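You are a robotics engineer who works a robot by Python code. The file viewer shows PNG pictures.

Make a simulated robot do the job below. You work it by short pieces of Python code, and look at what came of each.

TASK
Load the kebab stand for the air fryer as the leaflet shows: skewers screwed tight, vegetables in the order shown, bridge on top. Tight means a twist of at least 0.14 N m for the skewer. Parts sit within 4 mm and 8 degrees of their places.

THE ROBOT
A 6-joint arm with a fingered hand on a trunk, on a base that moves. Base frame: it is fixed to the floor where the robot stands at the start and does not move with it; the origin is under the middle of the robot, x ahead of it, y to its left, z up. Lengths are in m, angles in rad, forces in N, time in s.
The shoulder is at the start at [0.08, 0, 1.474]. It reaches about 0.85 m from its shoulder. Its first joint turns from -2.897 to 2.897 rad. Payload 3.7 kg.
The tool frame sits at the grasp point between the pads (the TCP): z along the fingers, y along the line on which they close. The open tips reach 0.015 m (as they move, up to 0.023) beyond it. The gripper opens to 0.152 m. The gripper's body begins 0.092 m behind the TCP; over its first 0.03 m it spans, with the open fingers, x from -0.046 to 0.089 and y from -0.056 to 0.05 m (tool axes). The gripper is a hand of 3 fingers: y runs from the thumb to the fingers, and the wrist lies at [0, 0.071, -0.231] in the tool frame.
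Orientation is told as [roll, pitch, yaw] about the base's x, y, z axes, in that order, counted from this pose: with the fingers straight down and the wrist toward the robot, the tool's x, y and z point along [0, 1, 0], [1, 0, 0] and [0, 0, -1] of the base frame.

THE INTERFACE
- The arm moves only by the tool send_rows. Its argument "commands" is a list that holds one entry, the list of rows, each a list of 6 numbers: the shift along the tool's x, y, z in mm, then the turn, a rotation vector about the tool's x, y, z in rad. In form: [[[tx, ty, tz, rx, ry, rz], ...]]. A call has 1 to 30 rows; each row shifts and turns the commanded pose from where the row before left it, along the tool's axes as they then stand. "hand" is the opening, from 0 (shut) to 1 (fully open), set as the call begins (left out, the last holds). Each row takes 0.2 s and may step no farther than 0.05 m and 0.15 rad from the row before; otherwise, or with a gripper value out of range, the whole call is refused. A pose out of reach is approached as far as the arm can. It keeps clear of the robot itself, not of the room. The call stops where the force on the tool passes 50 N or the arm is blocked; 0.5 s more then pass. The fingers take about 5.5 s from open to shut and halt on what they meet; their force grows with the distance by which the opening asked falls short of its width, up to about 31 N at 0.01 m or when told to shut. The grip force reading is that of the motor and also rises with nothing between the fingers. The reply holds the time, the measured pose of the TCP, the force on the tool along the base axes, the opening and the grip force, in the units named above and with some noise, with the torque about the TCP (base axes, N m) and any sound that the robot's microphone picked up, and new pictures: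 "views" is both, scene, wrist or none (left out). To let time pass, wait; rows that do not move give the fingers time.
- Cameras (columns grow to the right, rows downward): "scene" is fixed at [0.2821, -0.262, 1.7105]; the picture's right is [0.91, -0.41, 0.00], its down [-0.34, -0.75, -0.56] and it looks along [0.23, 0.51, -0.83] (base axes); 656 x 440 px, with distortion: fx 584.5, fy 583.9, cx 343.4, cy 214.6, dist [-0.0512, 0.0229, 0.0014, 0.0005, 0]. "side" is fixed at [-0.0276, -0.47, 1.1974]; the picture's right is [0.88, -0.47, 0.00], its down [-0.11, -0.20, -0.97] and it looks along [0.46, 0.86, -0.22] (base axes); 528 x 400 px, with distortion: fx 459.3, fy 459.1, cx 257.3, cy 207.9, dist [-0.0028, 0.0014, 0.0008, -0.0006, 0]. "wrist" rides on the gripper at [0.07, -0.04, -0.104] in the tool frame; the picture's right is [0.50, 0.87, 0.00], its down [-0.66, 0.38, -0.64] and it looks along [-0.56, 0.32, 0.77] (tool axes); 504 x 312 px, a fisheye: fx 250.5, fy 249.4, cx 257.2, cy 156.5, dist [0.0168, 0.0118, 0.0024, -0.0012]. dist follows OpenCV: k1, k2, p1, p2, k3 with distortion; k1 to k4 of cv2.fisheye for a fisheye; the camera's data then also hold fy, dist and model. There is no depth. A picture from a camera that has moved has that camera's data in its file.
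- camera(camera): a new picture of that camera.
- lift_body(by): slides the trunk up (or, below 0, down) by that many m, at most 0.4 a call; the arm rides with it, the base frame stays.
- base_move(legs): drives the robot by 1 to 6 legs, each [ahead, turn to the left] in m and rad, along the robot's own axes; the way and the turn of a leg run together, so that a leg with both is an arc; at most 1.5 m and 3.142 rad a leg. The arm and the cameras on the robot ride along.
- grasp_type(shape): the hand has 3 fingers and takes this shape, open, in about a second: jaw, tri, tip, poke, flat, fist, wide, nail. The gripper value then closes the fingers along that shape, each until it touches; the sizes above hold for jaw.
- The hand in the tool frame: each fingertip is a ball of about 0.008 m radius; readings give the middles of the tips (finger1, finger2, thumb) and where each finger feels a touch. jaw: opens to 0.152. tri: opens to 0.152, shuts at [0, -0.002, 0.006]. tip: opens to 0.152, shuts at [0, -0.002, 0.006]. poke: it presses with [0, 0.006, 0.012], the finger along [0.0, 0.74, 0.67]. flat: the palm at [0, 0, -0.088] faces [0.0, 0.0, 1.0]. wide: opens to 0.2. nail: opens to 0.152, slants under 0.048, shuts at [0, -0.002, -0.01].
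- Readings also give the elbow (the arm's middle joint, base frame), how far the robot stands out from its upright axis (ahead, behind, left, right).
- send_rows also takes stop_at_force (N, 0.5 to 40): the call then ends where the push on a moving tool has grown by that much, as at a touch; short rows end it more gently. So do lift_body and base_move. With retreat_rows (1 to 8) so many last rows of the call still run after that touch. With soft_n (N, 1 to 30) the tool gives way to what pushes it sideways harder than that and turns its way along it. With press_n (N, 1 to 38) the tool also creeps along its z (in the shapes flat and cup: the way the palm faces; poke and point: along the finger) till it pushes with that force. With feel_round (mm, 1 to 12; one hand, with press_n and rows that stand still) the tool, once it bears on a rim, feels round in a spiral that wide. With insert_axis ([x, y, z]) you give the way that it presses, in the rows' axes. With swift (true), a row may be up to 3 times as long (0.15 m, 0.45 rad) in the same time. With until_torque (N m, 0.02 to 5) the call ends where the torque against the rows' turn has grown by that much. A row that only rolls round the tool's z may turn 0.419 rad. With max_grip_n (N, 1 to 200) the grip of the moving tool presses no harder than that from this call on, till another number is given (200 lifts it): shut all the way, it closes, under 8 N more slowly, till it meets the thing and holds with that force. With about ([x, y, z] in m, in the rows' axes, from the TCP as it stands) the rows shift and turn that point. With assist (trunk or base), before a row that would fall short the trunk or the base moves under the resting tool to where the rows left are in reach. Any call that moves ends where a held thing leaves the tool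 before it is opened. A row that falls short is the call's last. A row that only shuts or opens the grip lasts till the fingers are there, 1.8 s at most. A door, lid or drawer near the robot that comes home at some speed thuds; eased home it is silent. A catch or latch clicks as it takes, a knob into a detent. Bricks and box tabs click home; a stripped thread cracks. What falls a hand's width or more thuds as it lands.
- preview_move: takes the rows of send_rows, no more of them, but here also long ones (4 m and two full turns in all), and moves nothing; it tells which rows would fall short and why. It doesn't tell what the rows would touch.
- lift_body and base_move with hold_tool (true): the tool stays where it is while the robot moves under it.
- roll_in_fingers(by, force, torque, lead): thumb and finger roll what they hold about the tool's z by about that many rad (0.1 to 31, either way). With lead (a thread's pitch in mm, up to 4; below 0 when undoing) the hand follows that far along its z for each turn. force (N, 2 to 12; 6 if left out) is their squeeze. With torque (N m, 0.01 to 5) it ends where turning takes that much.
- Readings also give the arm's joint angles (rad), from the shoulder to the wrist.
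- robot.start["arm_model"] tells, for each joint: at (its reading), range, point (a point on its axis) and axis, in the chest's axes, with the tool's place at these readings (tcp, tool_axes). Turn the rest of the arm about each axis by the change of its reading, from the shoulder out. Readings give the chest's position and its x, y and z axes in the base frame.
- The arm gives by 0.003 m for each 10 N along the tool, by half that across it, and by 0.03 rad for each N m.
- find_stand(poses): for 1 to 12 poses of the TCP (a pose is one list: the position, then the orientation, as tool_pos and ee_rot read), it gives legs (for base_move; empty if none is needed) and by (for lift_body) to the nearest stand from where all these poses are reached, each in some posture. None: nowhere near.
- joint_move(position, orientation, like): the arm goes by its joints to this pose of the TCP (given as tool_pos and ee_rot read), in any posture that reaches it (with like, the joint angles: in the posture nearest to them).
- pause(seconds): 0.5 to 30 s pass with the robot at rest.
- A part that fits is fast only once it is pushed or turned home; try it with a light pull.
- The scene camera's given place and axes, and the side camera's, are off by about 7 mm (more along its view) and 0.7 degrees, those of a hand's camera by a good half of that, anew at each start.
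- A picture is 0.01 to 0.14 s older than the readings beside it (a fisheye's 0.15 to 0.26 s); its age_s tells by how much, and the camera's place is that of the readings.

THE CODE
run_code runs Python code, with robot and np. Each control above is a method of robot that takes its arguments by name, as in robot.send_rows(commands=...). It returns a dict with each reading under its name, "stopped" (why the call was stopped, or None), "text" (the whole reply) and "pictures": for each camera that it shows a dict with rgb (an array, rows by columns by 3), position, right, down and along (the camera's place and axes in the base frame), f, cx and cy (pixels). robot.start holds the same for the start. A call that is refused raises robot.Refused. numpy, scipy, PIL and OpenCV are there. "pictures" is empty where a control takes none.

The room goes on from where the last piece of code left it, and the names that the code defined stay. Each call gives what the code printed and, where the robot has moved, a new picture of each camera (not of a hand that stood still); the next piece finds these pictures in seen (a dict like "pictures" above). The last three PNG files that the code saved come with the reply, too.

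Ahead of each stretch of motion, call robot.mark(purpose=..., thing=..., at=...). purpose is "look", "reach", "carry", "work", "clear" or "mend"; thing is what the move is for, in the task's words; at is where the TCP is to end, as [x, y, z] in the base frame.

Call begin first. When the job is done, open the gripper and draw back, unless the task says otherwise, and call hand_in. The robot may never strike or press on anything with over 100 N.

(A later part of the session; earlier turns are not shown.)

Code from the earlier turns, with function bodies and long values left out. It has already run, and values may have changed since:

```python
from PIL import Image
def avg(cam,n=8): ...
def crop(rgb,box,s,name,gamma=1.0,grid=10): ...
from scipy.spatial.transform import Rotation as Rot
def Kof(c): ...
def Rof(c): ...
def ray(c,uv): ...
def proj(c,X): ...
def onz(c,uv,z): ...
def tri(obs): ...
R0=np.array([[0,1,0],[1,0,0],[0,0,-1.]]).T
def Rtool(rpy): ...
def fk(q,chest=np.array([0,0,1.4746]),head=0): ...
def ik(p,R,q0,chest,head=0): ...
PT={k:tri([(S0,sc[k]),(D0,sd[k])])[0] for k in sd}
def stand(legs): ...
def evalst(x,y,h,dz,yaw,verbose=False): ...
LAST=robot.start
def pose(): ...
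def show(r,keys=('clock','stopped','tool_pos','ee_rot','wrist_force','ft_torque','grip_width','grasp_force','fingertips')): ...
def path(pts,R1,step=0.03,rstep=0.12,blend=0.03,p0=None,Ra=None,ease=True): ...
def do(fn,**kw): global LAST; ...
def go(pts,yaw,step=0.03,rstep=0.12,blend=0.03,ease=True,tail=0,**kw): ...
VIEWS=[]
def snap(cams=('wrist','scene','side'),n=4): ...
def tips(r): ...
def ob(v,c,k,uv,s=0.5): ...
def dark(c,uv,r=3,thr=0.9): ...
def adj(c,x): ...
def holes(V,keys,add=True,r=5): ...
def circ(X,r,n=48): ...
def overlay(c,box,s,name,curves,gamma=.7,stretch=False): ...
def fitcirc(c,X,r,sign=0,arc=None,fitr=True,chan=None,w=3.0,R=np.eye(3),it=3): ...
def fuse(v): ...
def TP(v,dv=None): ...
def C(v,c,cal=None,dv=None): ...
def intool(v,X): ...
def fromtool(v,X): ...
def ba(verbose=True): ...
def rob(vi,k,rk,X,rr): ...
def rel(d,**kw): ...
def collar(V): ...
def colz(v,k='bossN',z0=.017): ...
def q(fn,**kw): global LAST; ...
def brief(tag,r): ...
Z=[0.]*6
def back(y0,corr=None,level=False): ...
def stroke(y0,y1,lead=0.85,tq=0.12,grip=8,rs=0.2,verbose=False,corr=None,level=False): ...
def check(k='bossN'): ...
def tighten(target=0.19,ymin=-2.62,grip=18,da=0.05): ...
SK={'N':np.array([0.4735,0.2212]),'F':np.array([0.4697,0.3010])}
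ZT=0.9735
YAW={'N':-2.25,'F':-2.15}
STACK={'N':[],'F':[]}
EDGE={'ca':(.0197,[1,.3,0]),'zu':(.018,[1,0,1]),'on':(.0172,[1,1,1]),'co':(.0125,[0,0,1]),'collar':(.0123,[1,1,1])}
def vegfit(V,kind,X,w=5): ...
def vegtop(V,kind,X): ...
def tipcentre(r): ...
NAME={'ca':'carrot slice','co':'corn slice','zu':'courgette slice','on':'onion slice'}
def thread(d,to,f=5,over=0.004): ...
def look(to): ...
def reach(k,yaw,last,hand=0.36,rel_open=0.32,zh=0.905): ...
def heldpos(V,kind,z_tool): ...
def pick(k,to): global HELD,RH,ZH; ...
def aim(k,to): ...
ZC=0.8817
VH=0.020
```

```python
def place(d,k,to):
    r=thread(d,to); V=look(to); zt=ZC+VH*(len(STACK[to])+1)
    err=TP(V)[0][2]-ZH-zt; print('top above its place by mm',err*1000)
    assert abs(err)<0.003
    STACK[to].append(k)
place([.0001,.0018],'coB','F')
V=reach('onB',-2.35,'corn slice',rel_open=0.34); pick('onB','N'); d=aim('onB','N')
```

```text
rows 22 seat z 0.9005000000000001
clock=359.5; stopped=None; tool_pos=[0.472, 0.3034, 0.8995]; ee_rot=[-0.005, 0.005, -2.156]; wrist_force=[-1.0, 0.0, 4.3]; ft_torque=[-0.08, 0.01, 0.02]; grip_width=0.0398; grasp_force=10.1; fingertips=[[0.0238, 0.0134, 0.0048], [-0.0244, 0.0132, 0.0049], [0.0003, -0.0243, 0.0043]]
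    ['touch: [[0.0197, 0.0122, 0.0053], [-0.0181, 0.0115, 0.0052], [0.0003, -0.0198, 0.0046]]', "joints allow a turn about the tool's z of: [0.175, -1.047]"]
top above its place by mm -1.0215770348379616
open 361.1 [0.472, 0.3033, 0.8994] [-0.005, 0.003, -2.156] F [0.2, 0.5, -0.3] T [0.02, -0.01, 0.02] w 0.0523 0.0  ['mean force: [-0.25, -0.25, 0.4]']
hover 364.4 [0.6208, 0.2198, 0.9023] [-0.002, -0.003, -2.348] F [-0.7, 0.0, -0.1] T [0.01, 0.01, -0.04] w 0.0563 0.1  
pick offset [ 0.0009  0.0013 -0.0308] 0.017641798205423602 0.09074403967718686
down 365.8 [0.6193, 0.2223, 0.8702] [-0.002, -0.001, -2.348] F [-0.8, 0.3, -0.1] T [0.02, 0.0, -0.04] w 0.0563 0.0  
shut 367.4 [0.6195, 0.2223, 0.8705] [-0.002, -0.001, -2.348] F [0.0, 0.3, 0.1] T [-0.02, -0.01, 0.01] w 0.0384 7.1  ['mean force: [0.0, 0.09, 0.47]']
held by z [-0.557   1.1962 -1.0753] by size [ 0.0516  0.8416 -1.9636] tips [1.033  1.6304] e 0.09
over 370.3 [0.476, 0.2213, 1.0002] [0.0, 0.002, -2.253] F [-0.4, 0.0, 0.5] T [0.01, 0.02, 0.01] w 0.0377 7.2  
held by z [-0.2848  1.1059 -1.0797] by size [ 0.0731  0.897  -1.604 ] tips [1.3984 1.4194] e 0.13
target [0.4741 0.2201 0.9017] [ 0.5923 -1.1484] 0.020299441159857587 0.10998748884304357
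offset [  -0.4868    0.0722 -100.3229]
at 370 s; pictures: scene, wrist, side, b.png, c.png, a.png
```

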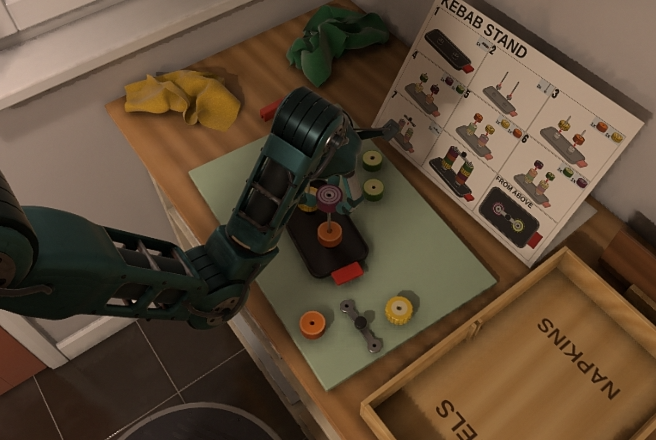

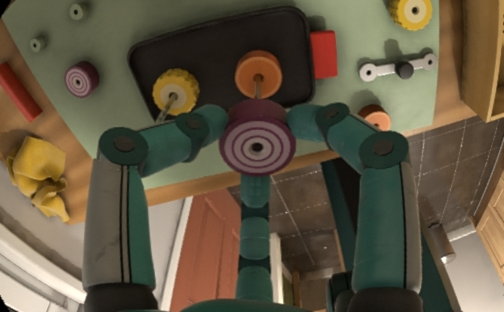

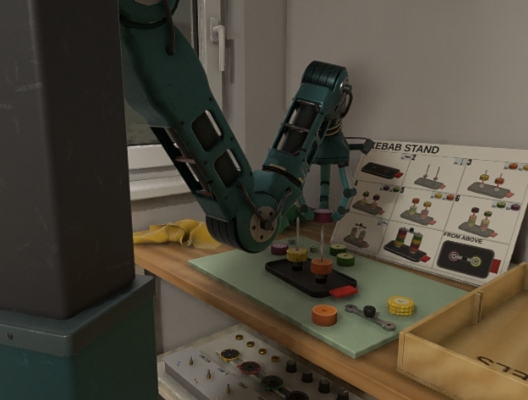

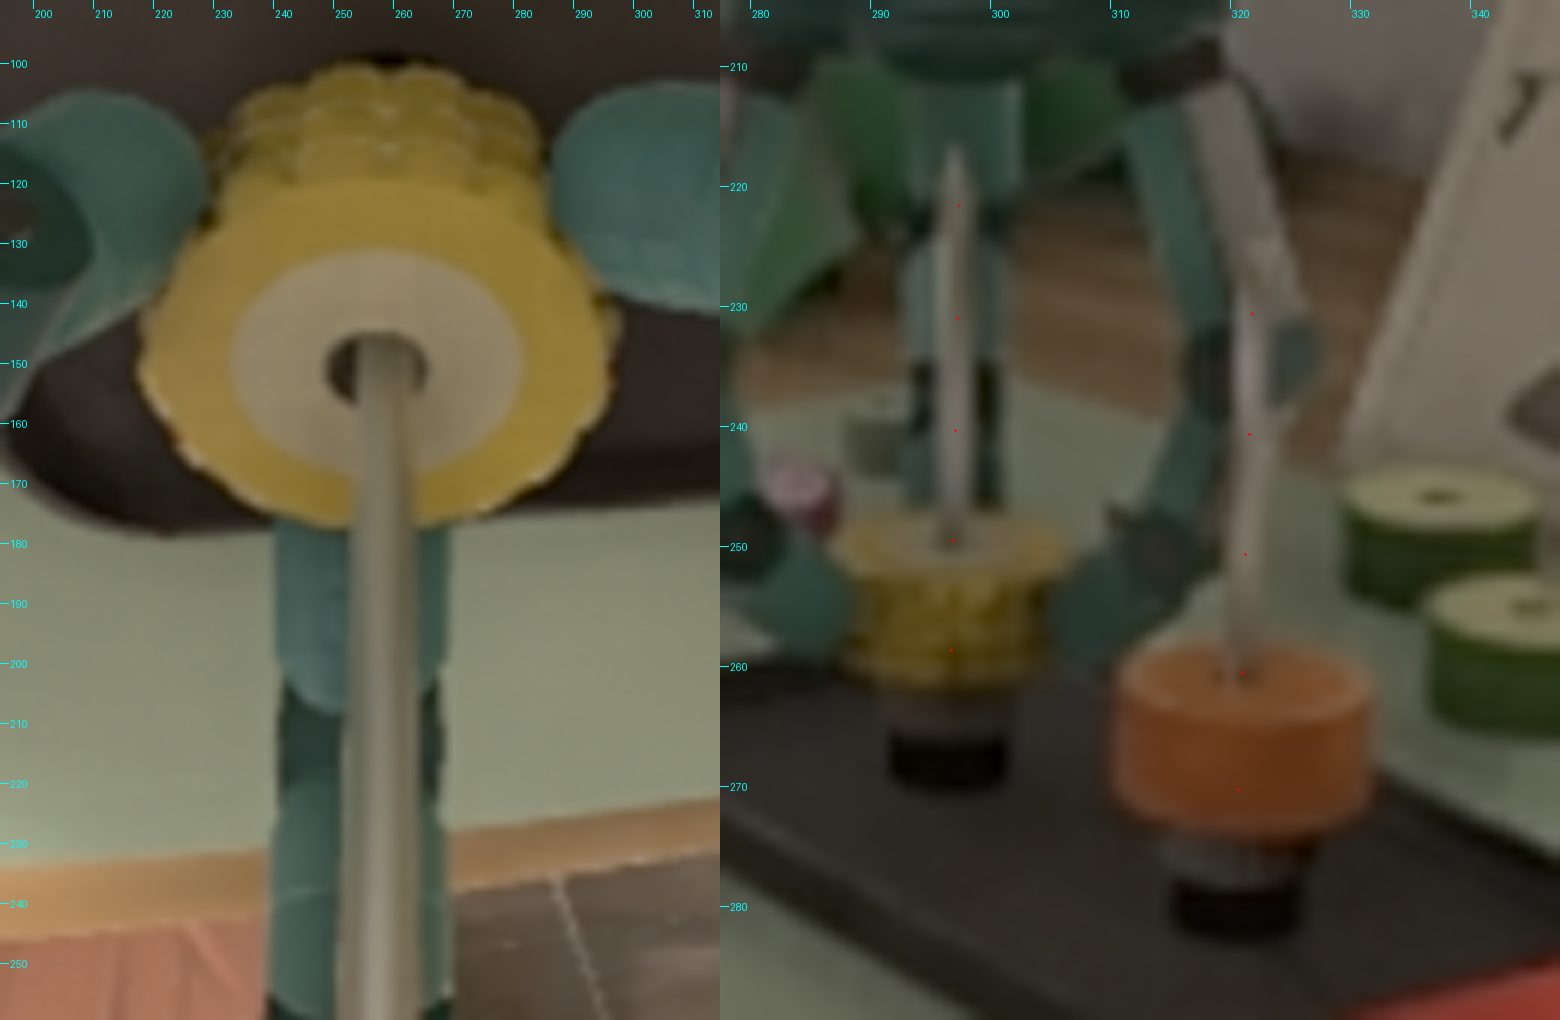

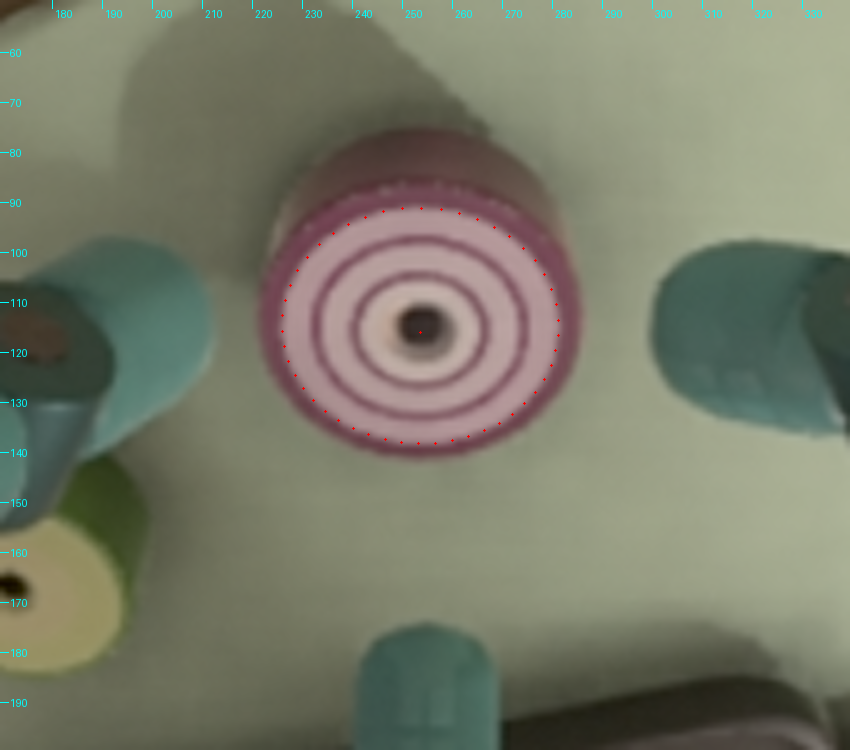

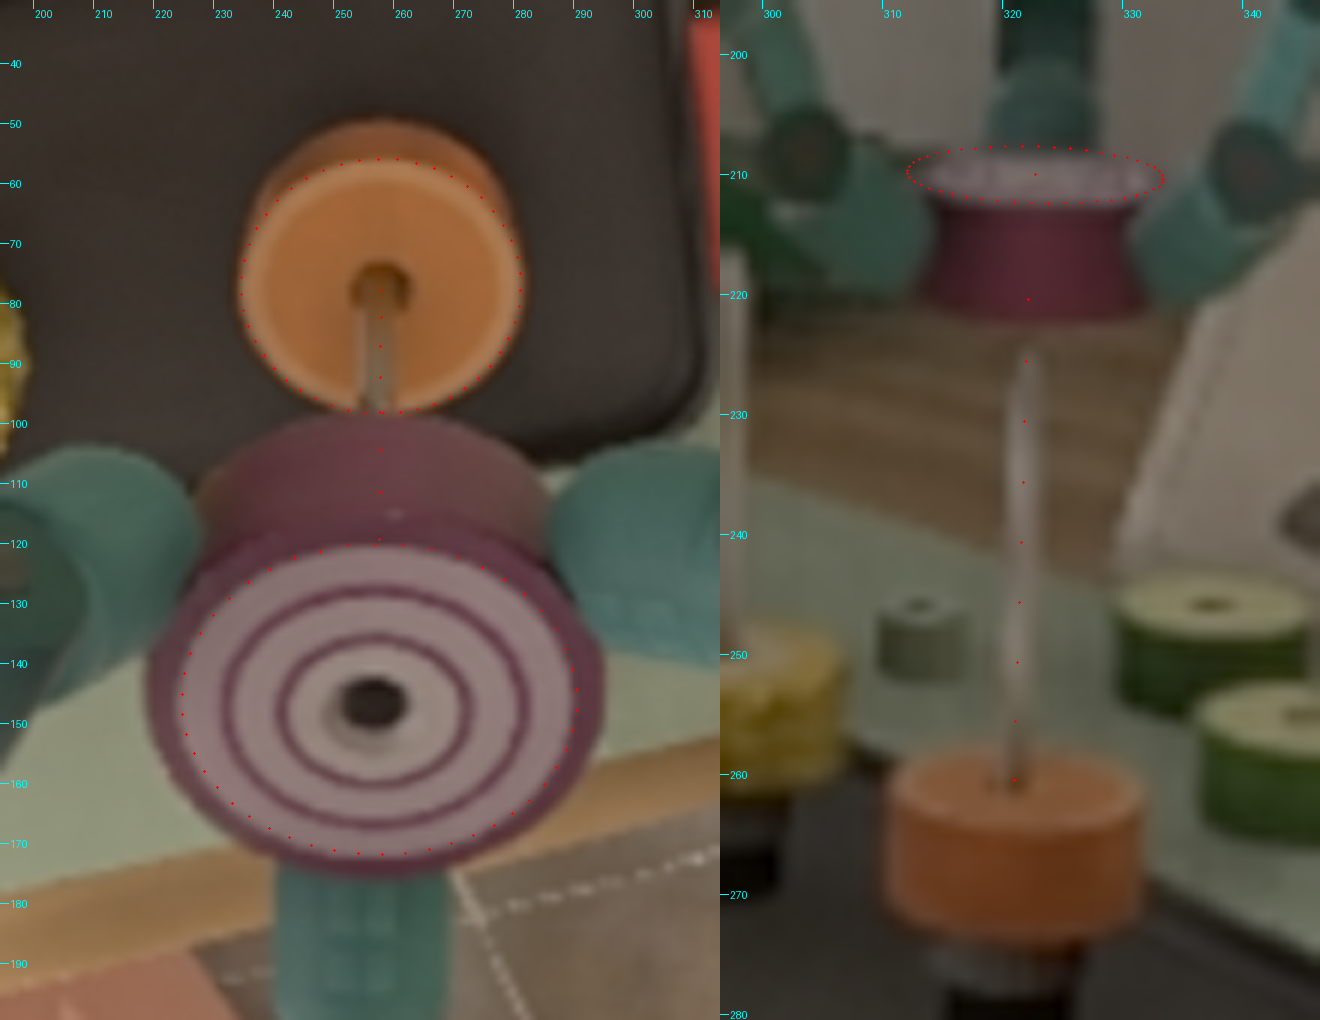

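```python
ZC=0.8813
place([-.0007,.0004],'onB','N')
V=reach('zuA',-2.28,'onion slice',rel_open=0.34); pick('zuA','F'); d=aim('zuA','F')
```

```text
rows 19 seat z 0.9201
clock=375.8; stopped=None; tool_pos=[0.475, 0.2222, 0.9178]; ee_rot=[0.002, 0.004, -2.253]; wrist_force=[0.3, -0.4, 3.0]; ft_torque=[0.01, 0.0, 0.0]; grip_width=0.0381; grasp_force=9.0; fingertips=[[0.0247, 0.0145, 0.0059], [-0.0226, 0.0132, 0.005], [0.0, -0.0253, 0.0062]]
    ['touch: [[0.0185, 0.01, 0.006], [-0.0176, 0.0114, 0.005], [-0.0013, -0.0205, 0.0057]]', "joints allow a turn about the tool's z of: [0.349, -0.698]"]
top above its place by mm -2.385540719324619
open 376.9 [0.474, 0.2217, 0.9164] [0.0, 0.002, -2.253] F [-0.4, -0.1, 0.1] T [0.0, -0.01, 0.02] w 0.0518 0.0  ['mean force: [0.26, 0.26, 1.03]']
hover 380.2 [0.6203, 0.3594, 0.9054] [0.0, -0.006, -2.277] F [0.8, 0.1, -0.3] T [0.0, 0.03, -0.01] w 0.0561 0.0  
pick offset [ 0.0011 -0.0018 -0.0337] 0.018013985689857615 0.09278908650722571
down 381.5 [0.6214, 0.356, 0.8721] [0.0, -0.006, -2.277] F [-0.1, 0.9, 0.1] T [-0.01, -0.01, 0.01] w 0.0561 0.1  
shut 382.9 [0.6213, 0.356, 0.8719] [0.0, -0.006, -2.277] F [-0.4, 0.8, 0.2] T [-0.02, 0.0, 0.05] w 0.0374 10.3  ['mean force: [-0.13, 0.14, -0.1]']
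held by z [-2.0723  0.6633 -0.3016] by size [-0.9783  0.0469 -1.8771] tips [ 0.0789 -0.0174] e 0.09
over 385.7 [0.4703, 0.3017, 1.0004] [0.002, 0.002, -2.151] F [1.0, 0.2, -0.5] T [0.03, 0.01, 0.0] w 0.0374 9.6  
held by z [-2.3903  1.0008 -0.3106] by size [-1.2223  0.3402 -1.9853] tips [ 0.0789 -0.0174] e 0.13
target [0.4708 0.3023 0.9013] [1.1011 1.3364] 0.012987190524973942 0.09953605597482781
offset [  2.3779   1.3806 -99.2203]
at 386 s; pictures: scene, wrist, side, b.png, c.png, a.png
```

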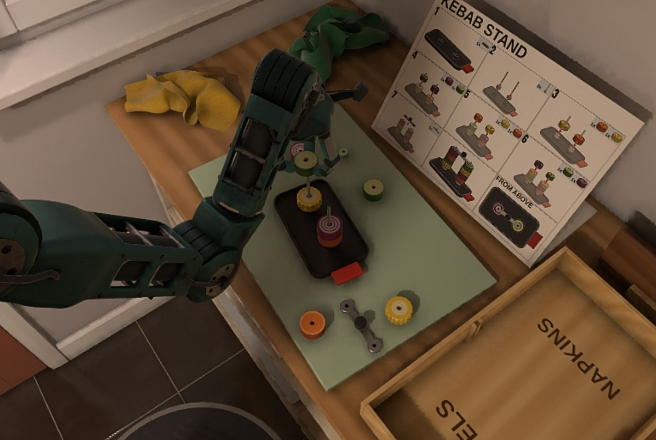

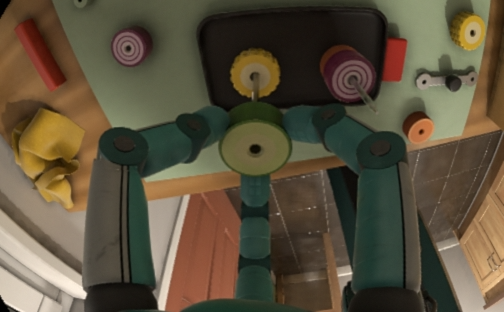

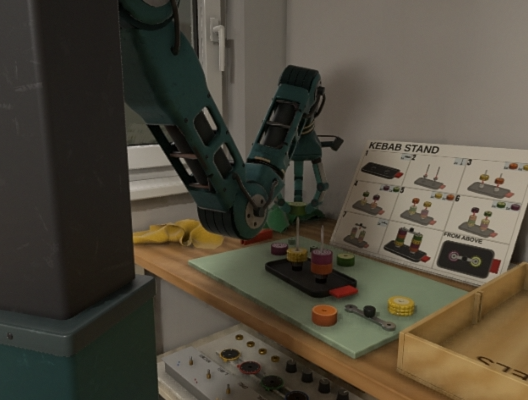

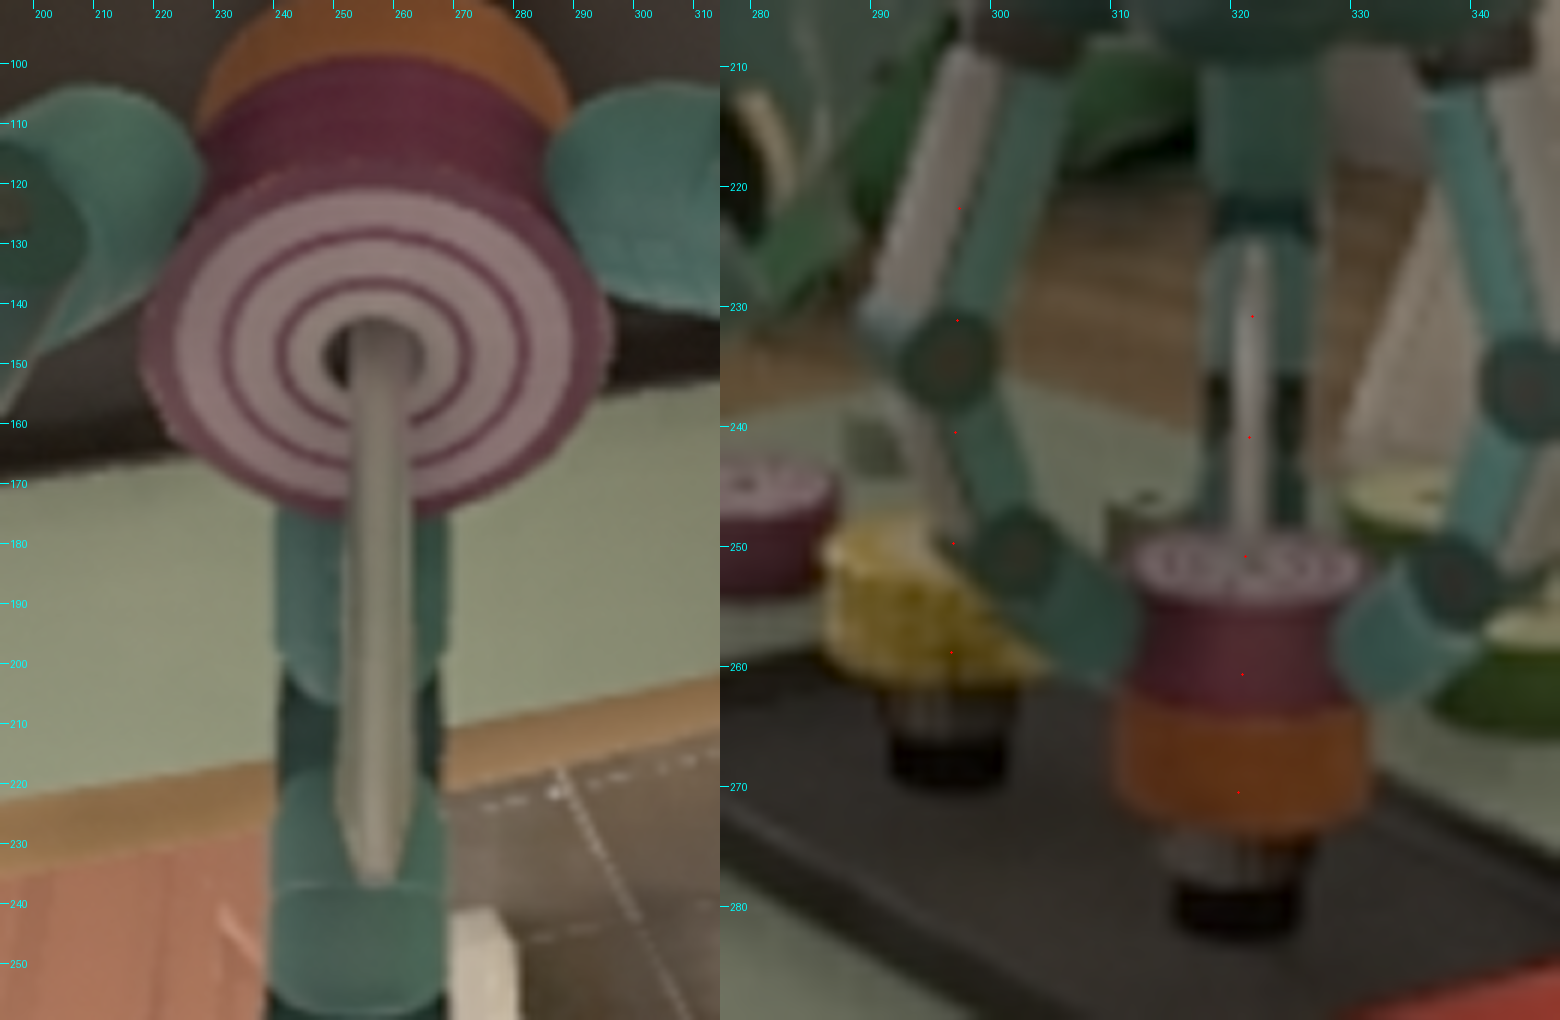

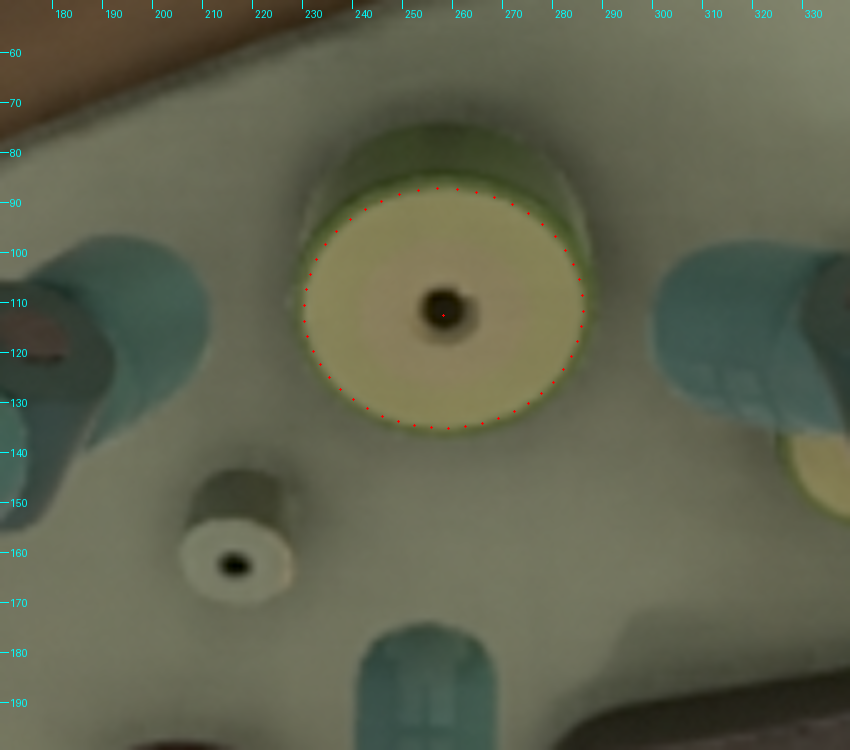

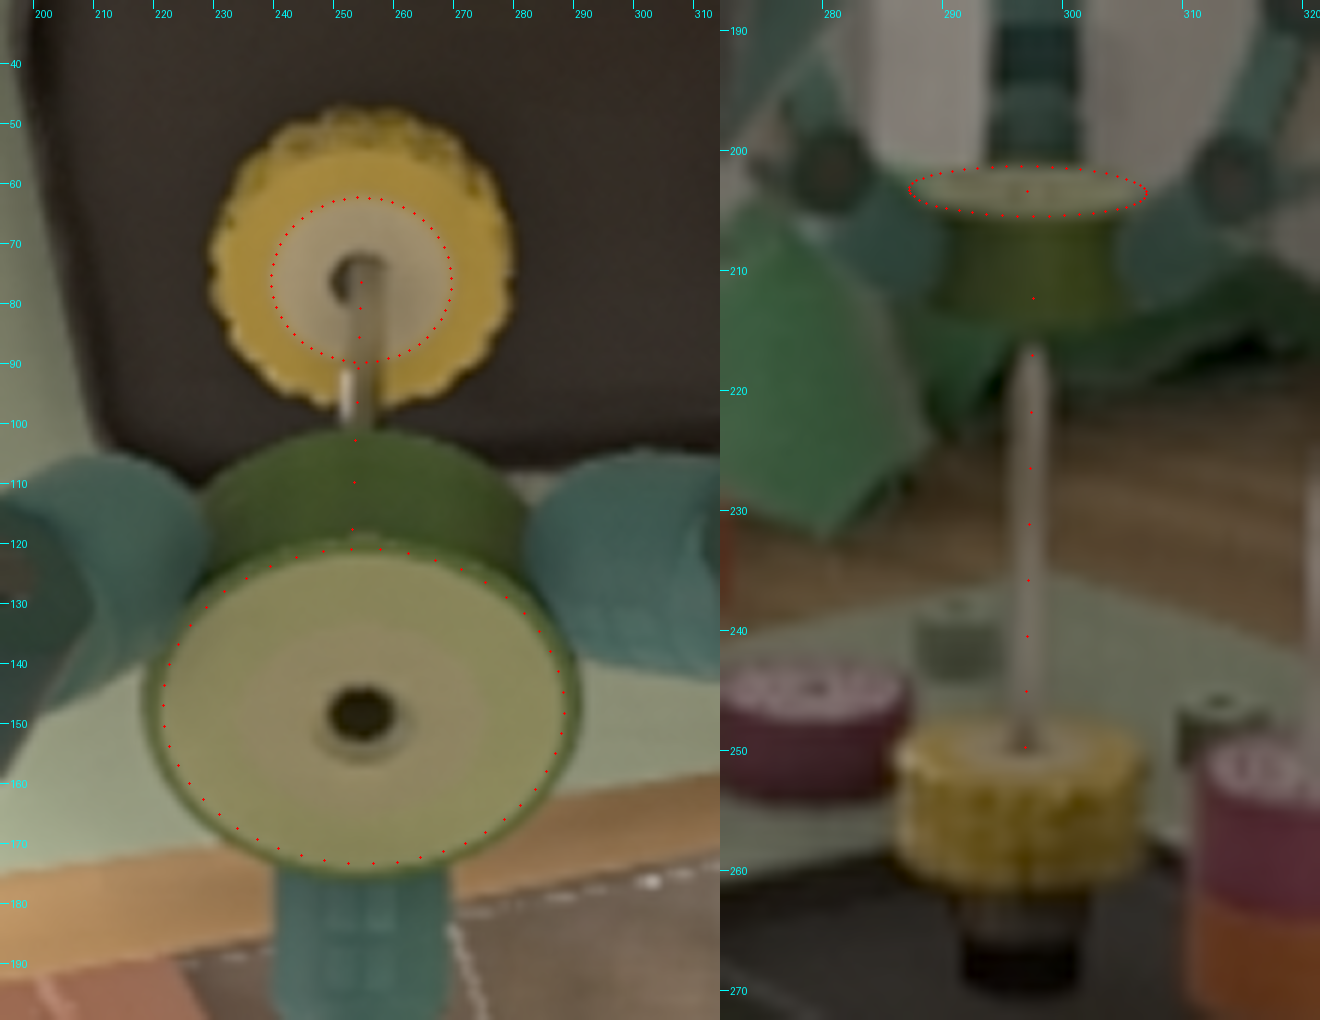

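```python
VH=0.0193
place([.0019,.0008],'zuA','F')
V=reach('coA',-2.55,'courgette slice',rel_open=0.33,hand=0.355); pick('coA','N'); d=aim('coA','N')
```

```text
rows 20 seat z 0.9187
clock=391.2; stopped=stopped in row 20: the force on the tool changed by as much as was asked; the commanded pose now lies on the row's line, as far along as the tool got; tool_pos=[0.4706, 0.3, 0.917]; ee_rot=[0.002, 0.004, -2.151]; wrist_force=[-0.6, 0.9, 1.0]; ft_torque=[0.03, 0.04, 0.0]; grip_width=0.0378; grasp_force=9.9; fingertips=[[0.0219, 0.0128, 0.005], [-0.0216, 0.013, 0.0052], [0.0009, -0.0253, 0.0049]]
    ['touch: [[0.0162, 0.0105, 0.0051], [-0.0165, 0.0104, 0.0054], [0.0002, -0.0185, 0.0044]]', "joints allow a turn about the tool's z of: [0.349, -0.873]", "stopped in row 20: the force on the tool changed by as much as was asked; the commanded pose now lies on the row's line, as far along as the tool got"]
top above its place by mm -2.5490870257972587
open 392.6 [0.473, 0.3023, 0.9166] [0.002, 0.004, -2.151] F [-0.5, 0.2, -0.3] T [-0.01, 0.0, -0.01] w 0.0499 0.0  ['mean force: [-0.02, -0.21, 0.55]']
hover 396.2 [0.5243, 0.0583, 0.9084] [0.004, 0.002, -2.545] F [-0.2, -0.5, -0.1] T [-0.01, 0.01, 0.01] w 0.0526 0.1  
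pick offset [ 0.0005  0.0011 -0.0359] 0.013060175116937325 0.09455166080778948
down 397.7 [0.523, 0.0608, 0.8693] [0.004, 0.002, -2.545] F [0.2, 0.2, -1.1] T [0.02, 0.0, -0.03] w 0.0526 0.0  
shut 398.9 [0.5231, 0.0608, 0.869] [0.004, 0.002, -2.545] F [-0.6, -0.4, -0.4] T [-0.01, -0.04, -0.03] w 0.039 7.0  ['mean force: [0.36, 0.16, 0.26]']
held by z [-2.2472  1.5196 -2.3962] by size [-1.4282  1.0497 -3.5498] tips [-0.8732  1.1072] e 0.07
over 401.9 [0.4769, 0.2201, 0.999] [-0.004, 0.0, -2.252] F [-0.2, -0.4, -0.4] T [0.01, 0.01, -0.01] w 0.0382 6.2  
held by z [-2.1832  1.448  -2.3741] by size [-1.341   0.9653 -3.5616] tips [-0.8732  1.1072] e 0.09
target [0.4745 0.2208 0.9199] [ 1.041  -0.3896] 0.01751839212365308 0.11299852194185592
offset [ -0.0192   1.1109 -82.8238]
at 402 s; pictures: scene, wrist, side, b.png, c.png, a.png
```

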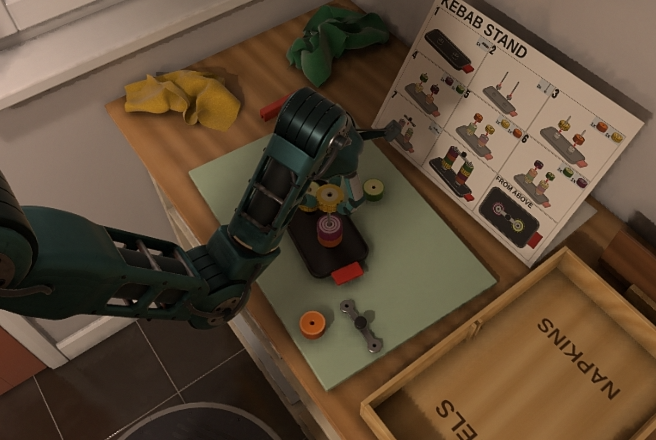

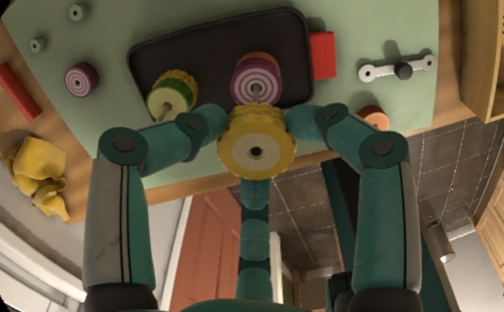

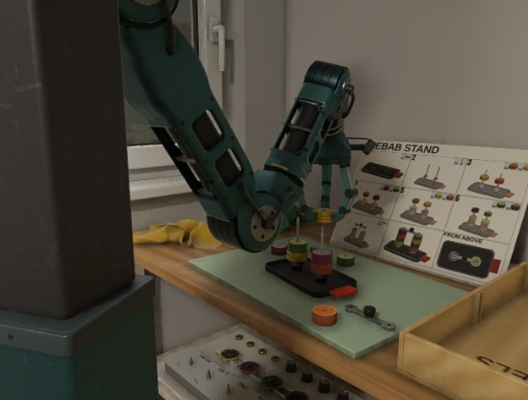

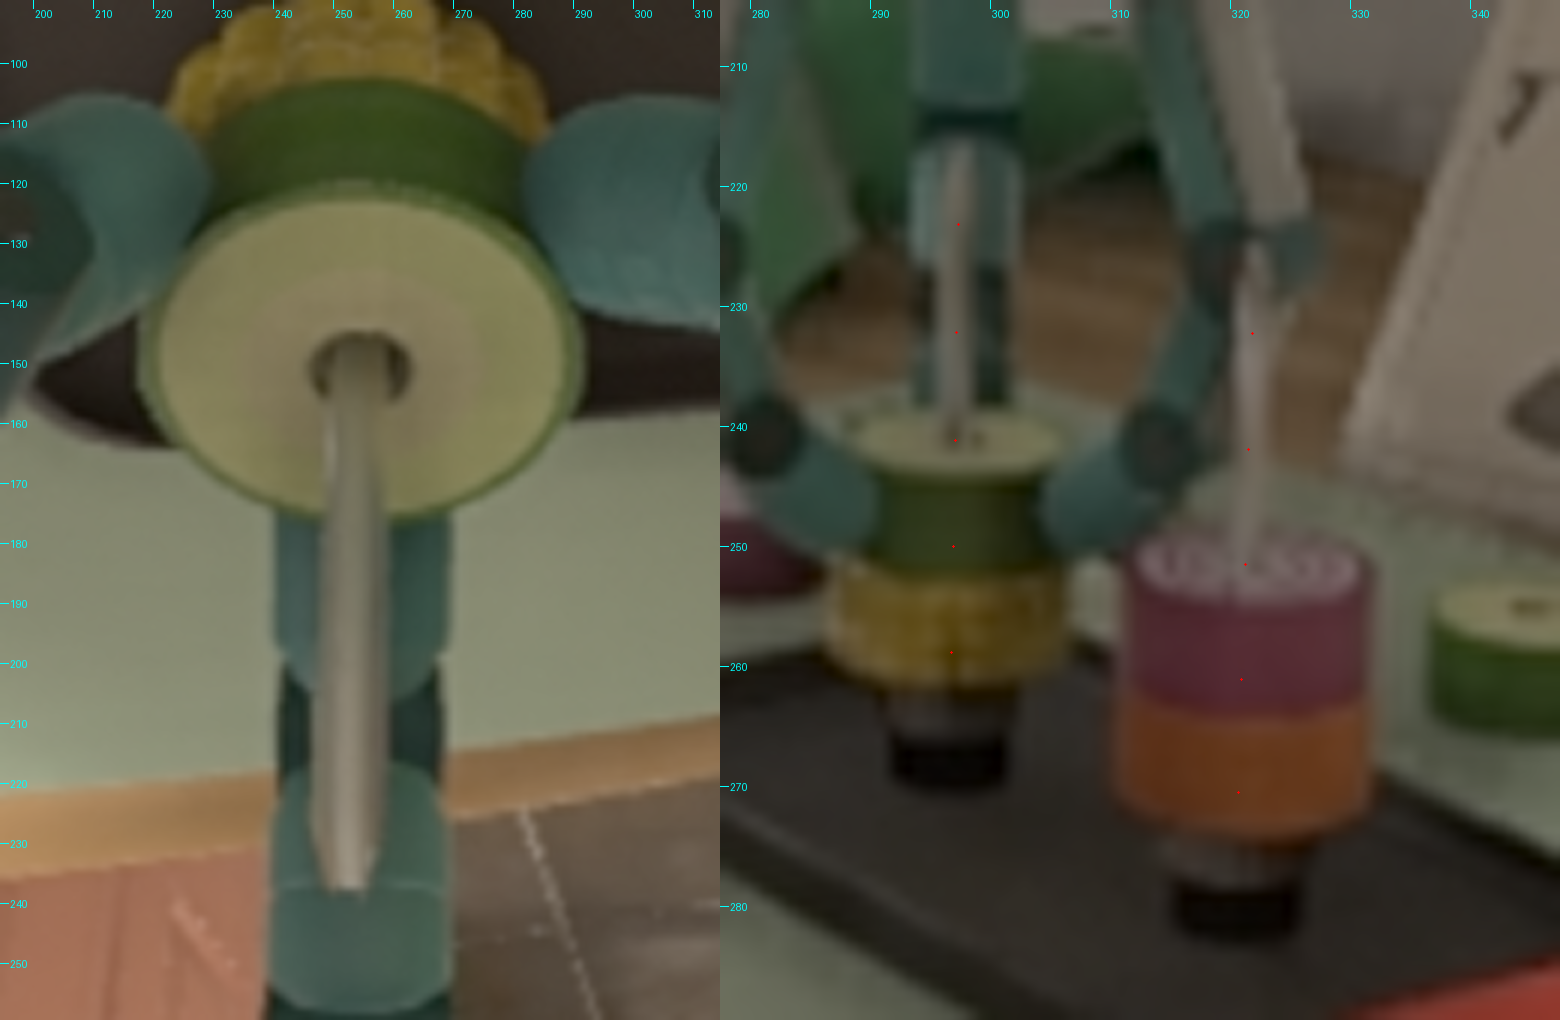

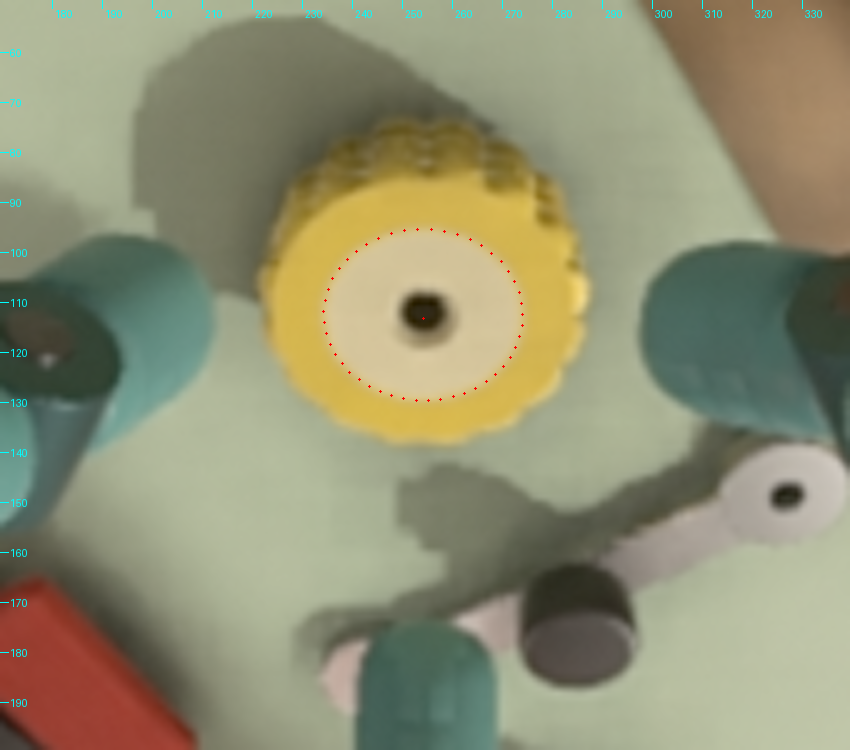

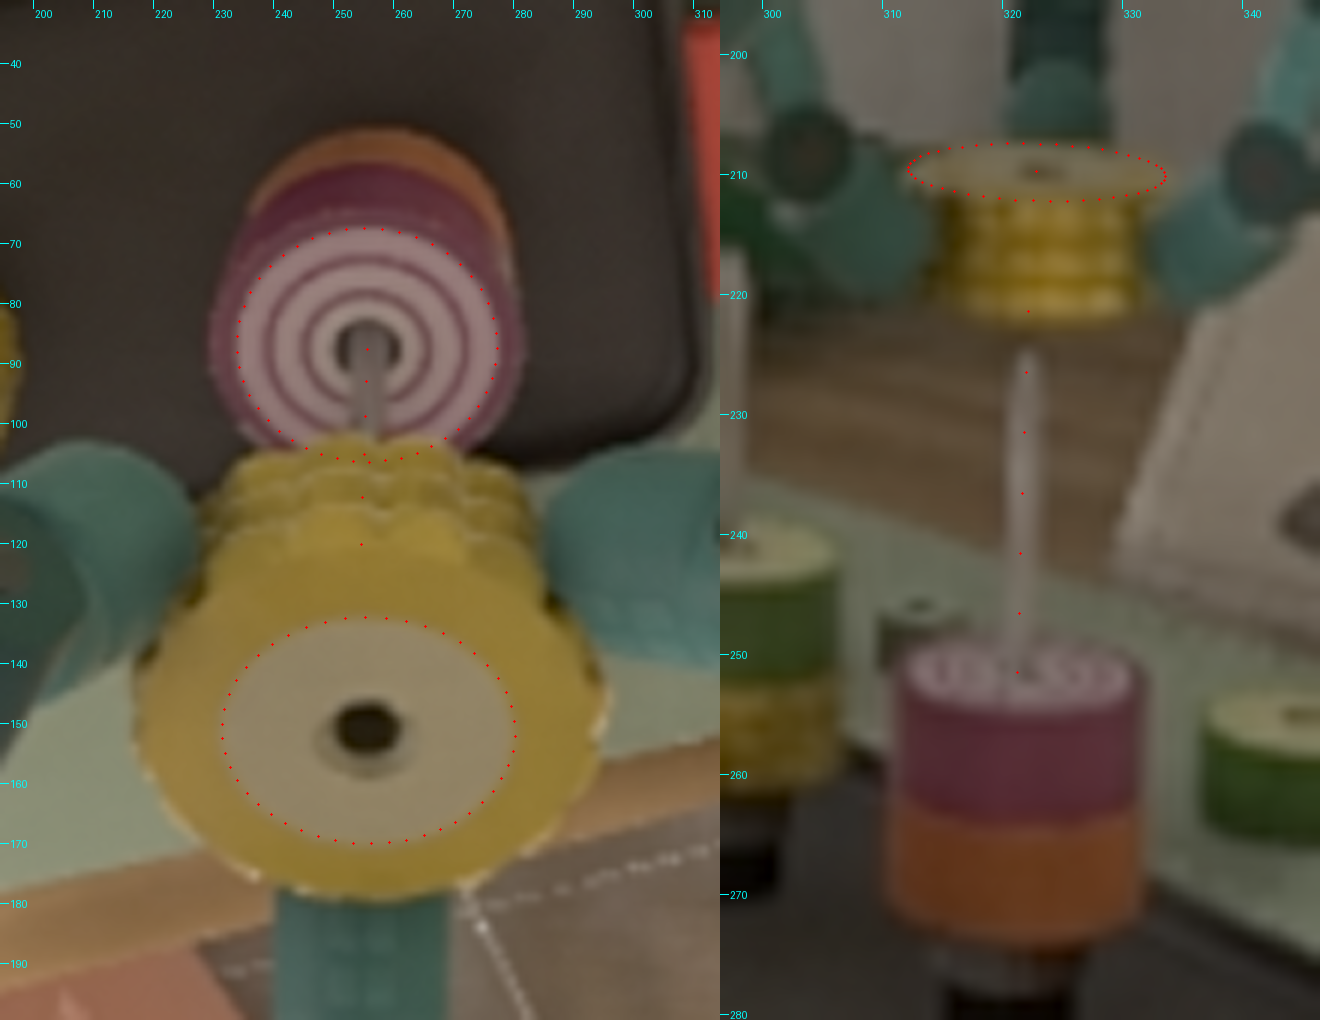

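```python
def place(d,k,to):
    r=thread(d,to,over=0.0035); V=look(to); zt=ZC+VH*(len(STACK[to])+1)
    err=TP(V)[0][2]-ZH-zt; print('top above its place by mm',err*1000)
    assert -0.0045<err<0.002
    STACK[to].append(k)
place([-.0002,.0011],'coA','N')
def simrows(rows,p,R,q0):
    ch=np.array(LAST['chest position']); out=[]
    for w in rows:
        p=p+R@np.array(w[:3])/1000; R=R@Rot.from_rotvec(w[3:]).as_matrix(); q0,e=ik(p,R,q0,ch,.757)
        out.append([*p,Rot.from_matrix(R@R0.T).as_euler('xyz')[2],q0[3],q0[5],q0[6],e,np.hypot(*(p[:2]-SK['N'])),*fk(q0,ch,.757)[2][3]])
    print(np.array(out).round(3)); return p,R,q0
p,R=pose(); x,y=PT['caA'][:2]; u=np.array([x,y])-p[:2]; L=np.linalg.norm(u); u/=L
rows=path([[p[0],p[1],1.005],[*(p[:2]+u*min(.075,L*.6)),1.005],[x,y,0.95],[x,y,.905]],Rtool([0,0,-2.75]),step=0.028,blend=[0.025,0.03,0.03])
print(robot.preview_move(commands=[rows])['text']); p,R,q0=simrows(rows,p,R,LAST['joint angles'])
p=np.array([x,y,.87]); s=SK['F']
rows=path([p+[0,0,.05],[0.435,0.17,1.010],[*s,1.012],[*s,1.001]],Rtool([0,0,-2.25]),step=.027,blend=[.03,.025,.0055],p0=p,Ra=R)
_=simrows(rows,p,R,q0)
```

```text
rows 17 seat z 0.9380000000000001
clock=406.4; stopped=None; tool_pos=[0.4762, 0.2224, 0.9357]; ee_rot=[-0.004, 0.002, -2.252]; wrist_force=[-0.2, -0.5, -0.4]; ft_torque=[-0.01, 0.0, 0.0]; grip_width=0.0392; grasp_force=7.1; fingertips=[[0.0231, 0.0134, 0.0063], [-0.0245, 0.014, 0.0062], [0.0001, -0.0258, 0.0059]]
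    ['touch: [[0.0185, 0.0109, 0.0061], [-0.0179, 0.0131, 0.0056], [0.0004, -0.02, 0.0064]]', "joints allow a turn about the tool's z of: [0.349, -0.698]"]
top above its place by mm -0.5262559138502487
every row is in reach
fingertips at the last pose, as now bent (base frame): [[0.384, 0.065, 0.901], [0.365, 0.109, 0.901], [0.411, 0.101, 0.901]]
[[ 0.476  0.222  0.946 -2.272  2.045 -1.752  2.71   0.     0.003  0.228  0.118  1.015]
 [ 0.476  0.222  0.968 -2.311  2.085 -1.814  2.77   0.     0.003  0.239  0.122  1.021]
 [ 0.475  0.22   0.994 -2.359  2.137 -1.896  2.837  0.     0.002  0.254  0.126  1.028]
 [ 0.462  0.201  1.005 -2.408  2.224 -1.965  2.871  0.     0.023  0.252  0.119  1.026]
 [ 0.447  0.179  1.005 -2.457  2.303 -2.001  2.885  0.     0.05   0.241  0.109  1.02 ]
 [ 0.432  0.157  0.999 -2.506  2.37  -2.007  2.885  0.001  0.076  0.224  0.099  1.012]
 [ 0.419  0.138  0.987 -2.555  2.412 -1.992  2.873  0.     0.1    0.204  0.09   1.004]
 [ 0.406  0.12   0.972 -2.604  2.441 -1.951  2.85   0.     0.122  0.18   0.084  0.997]
 [ 0.394  0.102  0.955 -2.652  2.455 -1.895  2.82   0.     0.143  0.154  0.081  0.991]
 [ 0.388  0.093  0.932 -2.701  2.429 -1.792  2.793  0.     0.154  0.127  0.081  0.987]
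 [ 0.388  0.093  0.914 -2.734  2.391 -1.706  2.793  0.     0.155  0.113  0.083  0.986]
 [ 0.388  0.093  0.905 -2.75   2.37  -1.663  2.795  0.     0.155  0.106  0.084  0.985]]
[[ 0.388  0.093  0.88  -2.734  2.304 -1.565  2.747  0.     0.155  0.092  0.085  0.985]
 [ 0.388  0.093  0.901 -2.701  2.355 -1.661  2.747  0.     0.154  0.105  0.083  0.985]
 [ 0.392  0.1    0.925 -2.66   2.398 -1.767  2.77   0.     0.146  0.127  0.082  0.987]
 [ 0.401  0.114  0.945 -2.619  2.41  -1.843  2.805  0.     0.129  0.152  0.083  0.99 ]
 [ 0.411  0.13   0.964 -2.578  2.407 -1.908  2.838  0.     0.111  0.177  0.087  0.996]
 [ 0.42   0.146  0.982 -2.537  2.395 -1.967  2.865  0.     0.092  0.201  0.093  1.003]
 [ 0.43   0.162  0.999 -2.496  2.375 -2.007  2.887  0.002  0.073  0.223  0.101  1.012]
 [ 0.439  0.184  1.009 -2.455  2.338 -2.007  2.901  0.004  0.051  0.237  0.112  1.018]
 [ 0.445  0.209  1.011 -2.414  2.285 -2.004  2.909  0.     0.031  0.247  0.125  1.024]
 [ 0.452  0.234  1.011 -2.373  2.228 -1.974  2.909  0.     0.025  0.252  0.137  1.029]
 [ 0.459  0.259  1.011 -2.332  2.165 -1.942  2.907  0.     0.041  0.258  0.149  1.035]
 [ 0.465  0.284  1.012 -2.291  2.096 -1.907  2.902  0.     0.064  0.263  0.162  1.041]
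 [ 0.47   0.3    1.01  -2.264  2.047 -1.876  2.894  0.     0.079  0.265  0.169  1.044]
 [ 0.47   0.301  1.001 -2.25   2.035 -1.85   2.877  0.     0.08   0.261  0.166  1.041]]
at 406 s; pictures: scene, wrist, side, b.png
```

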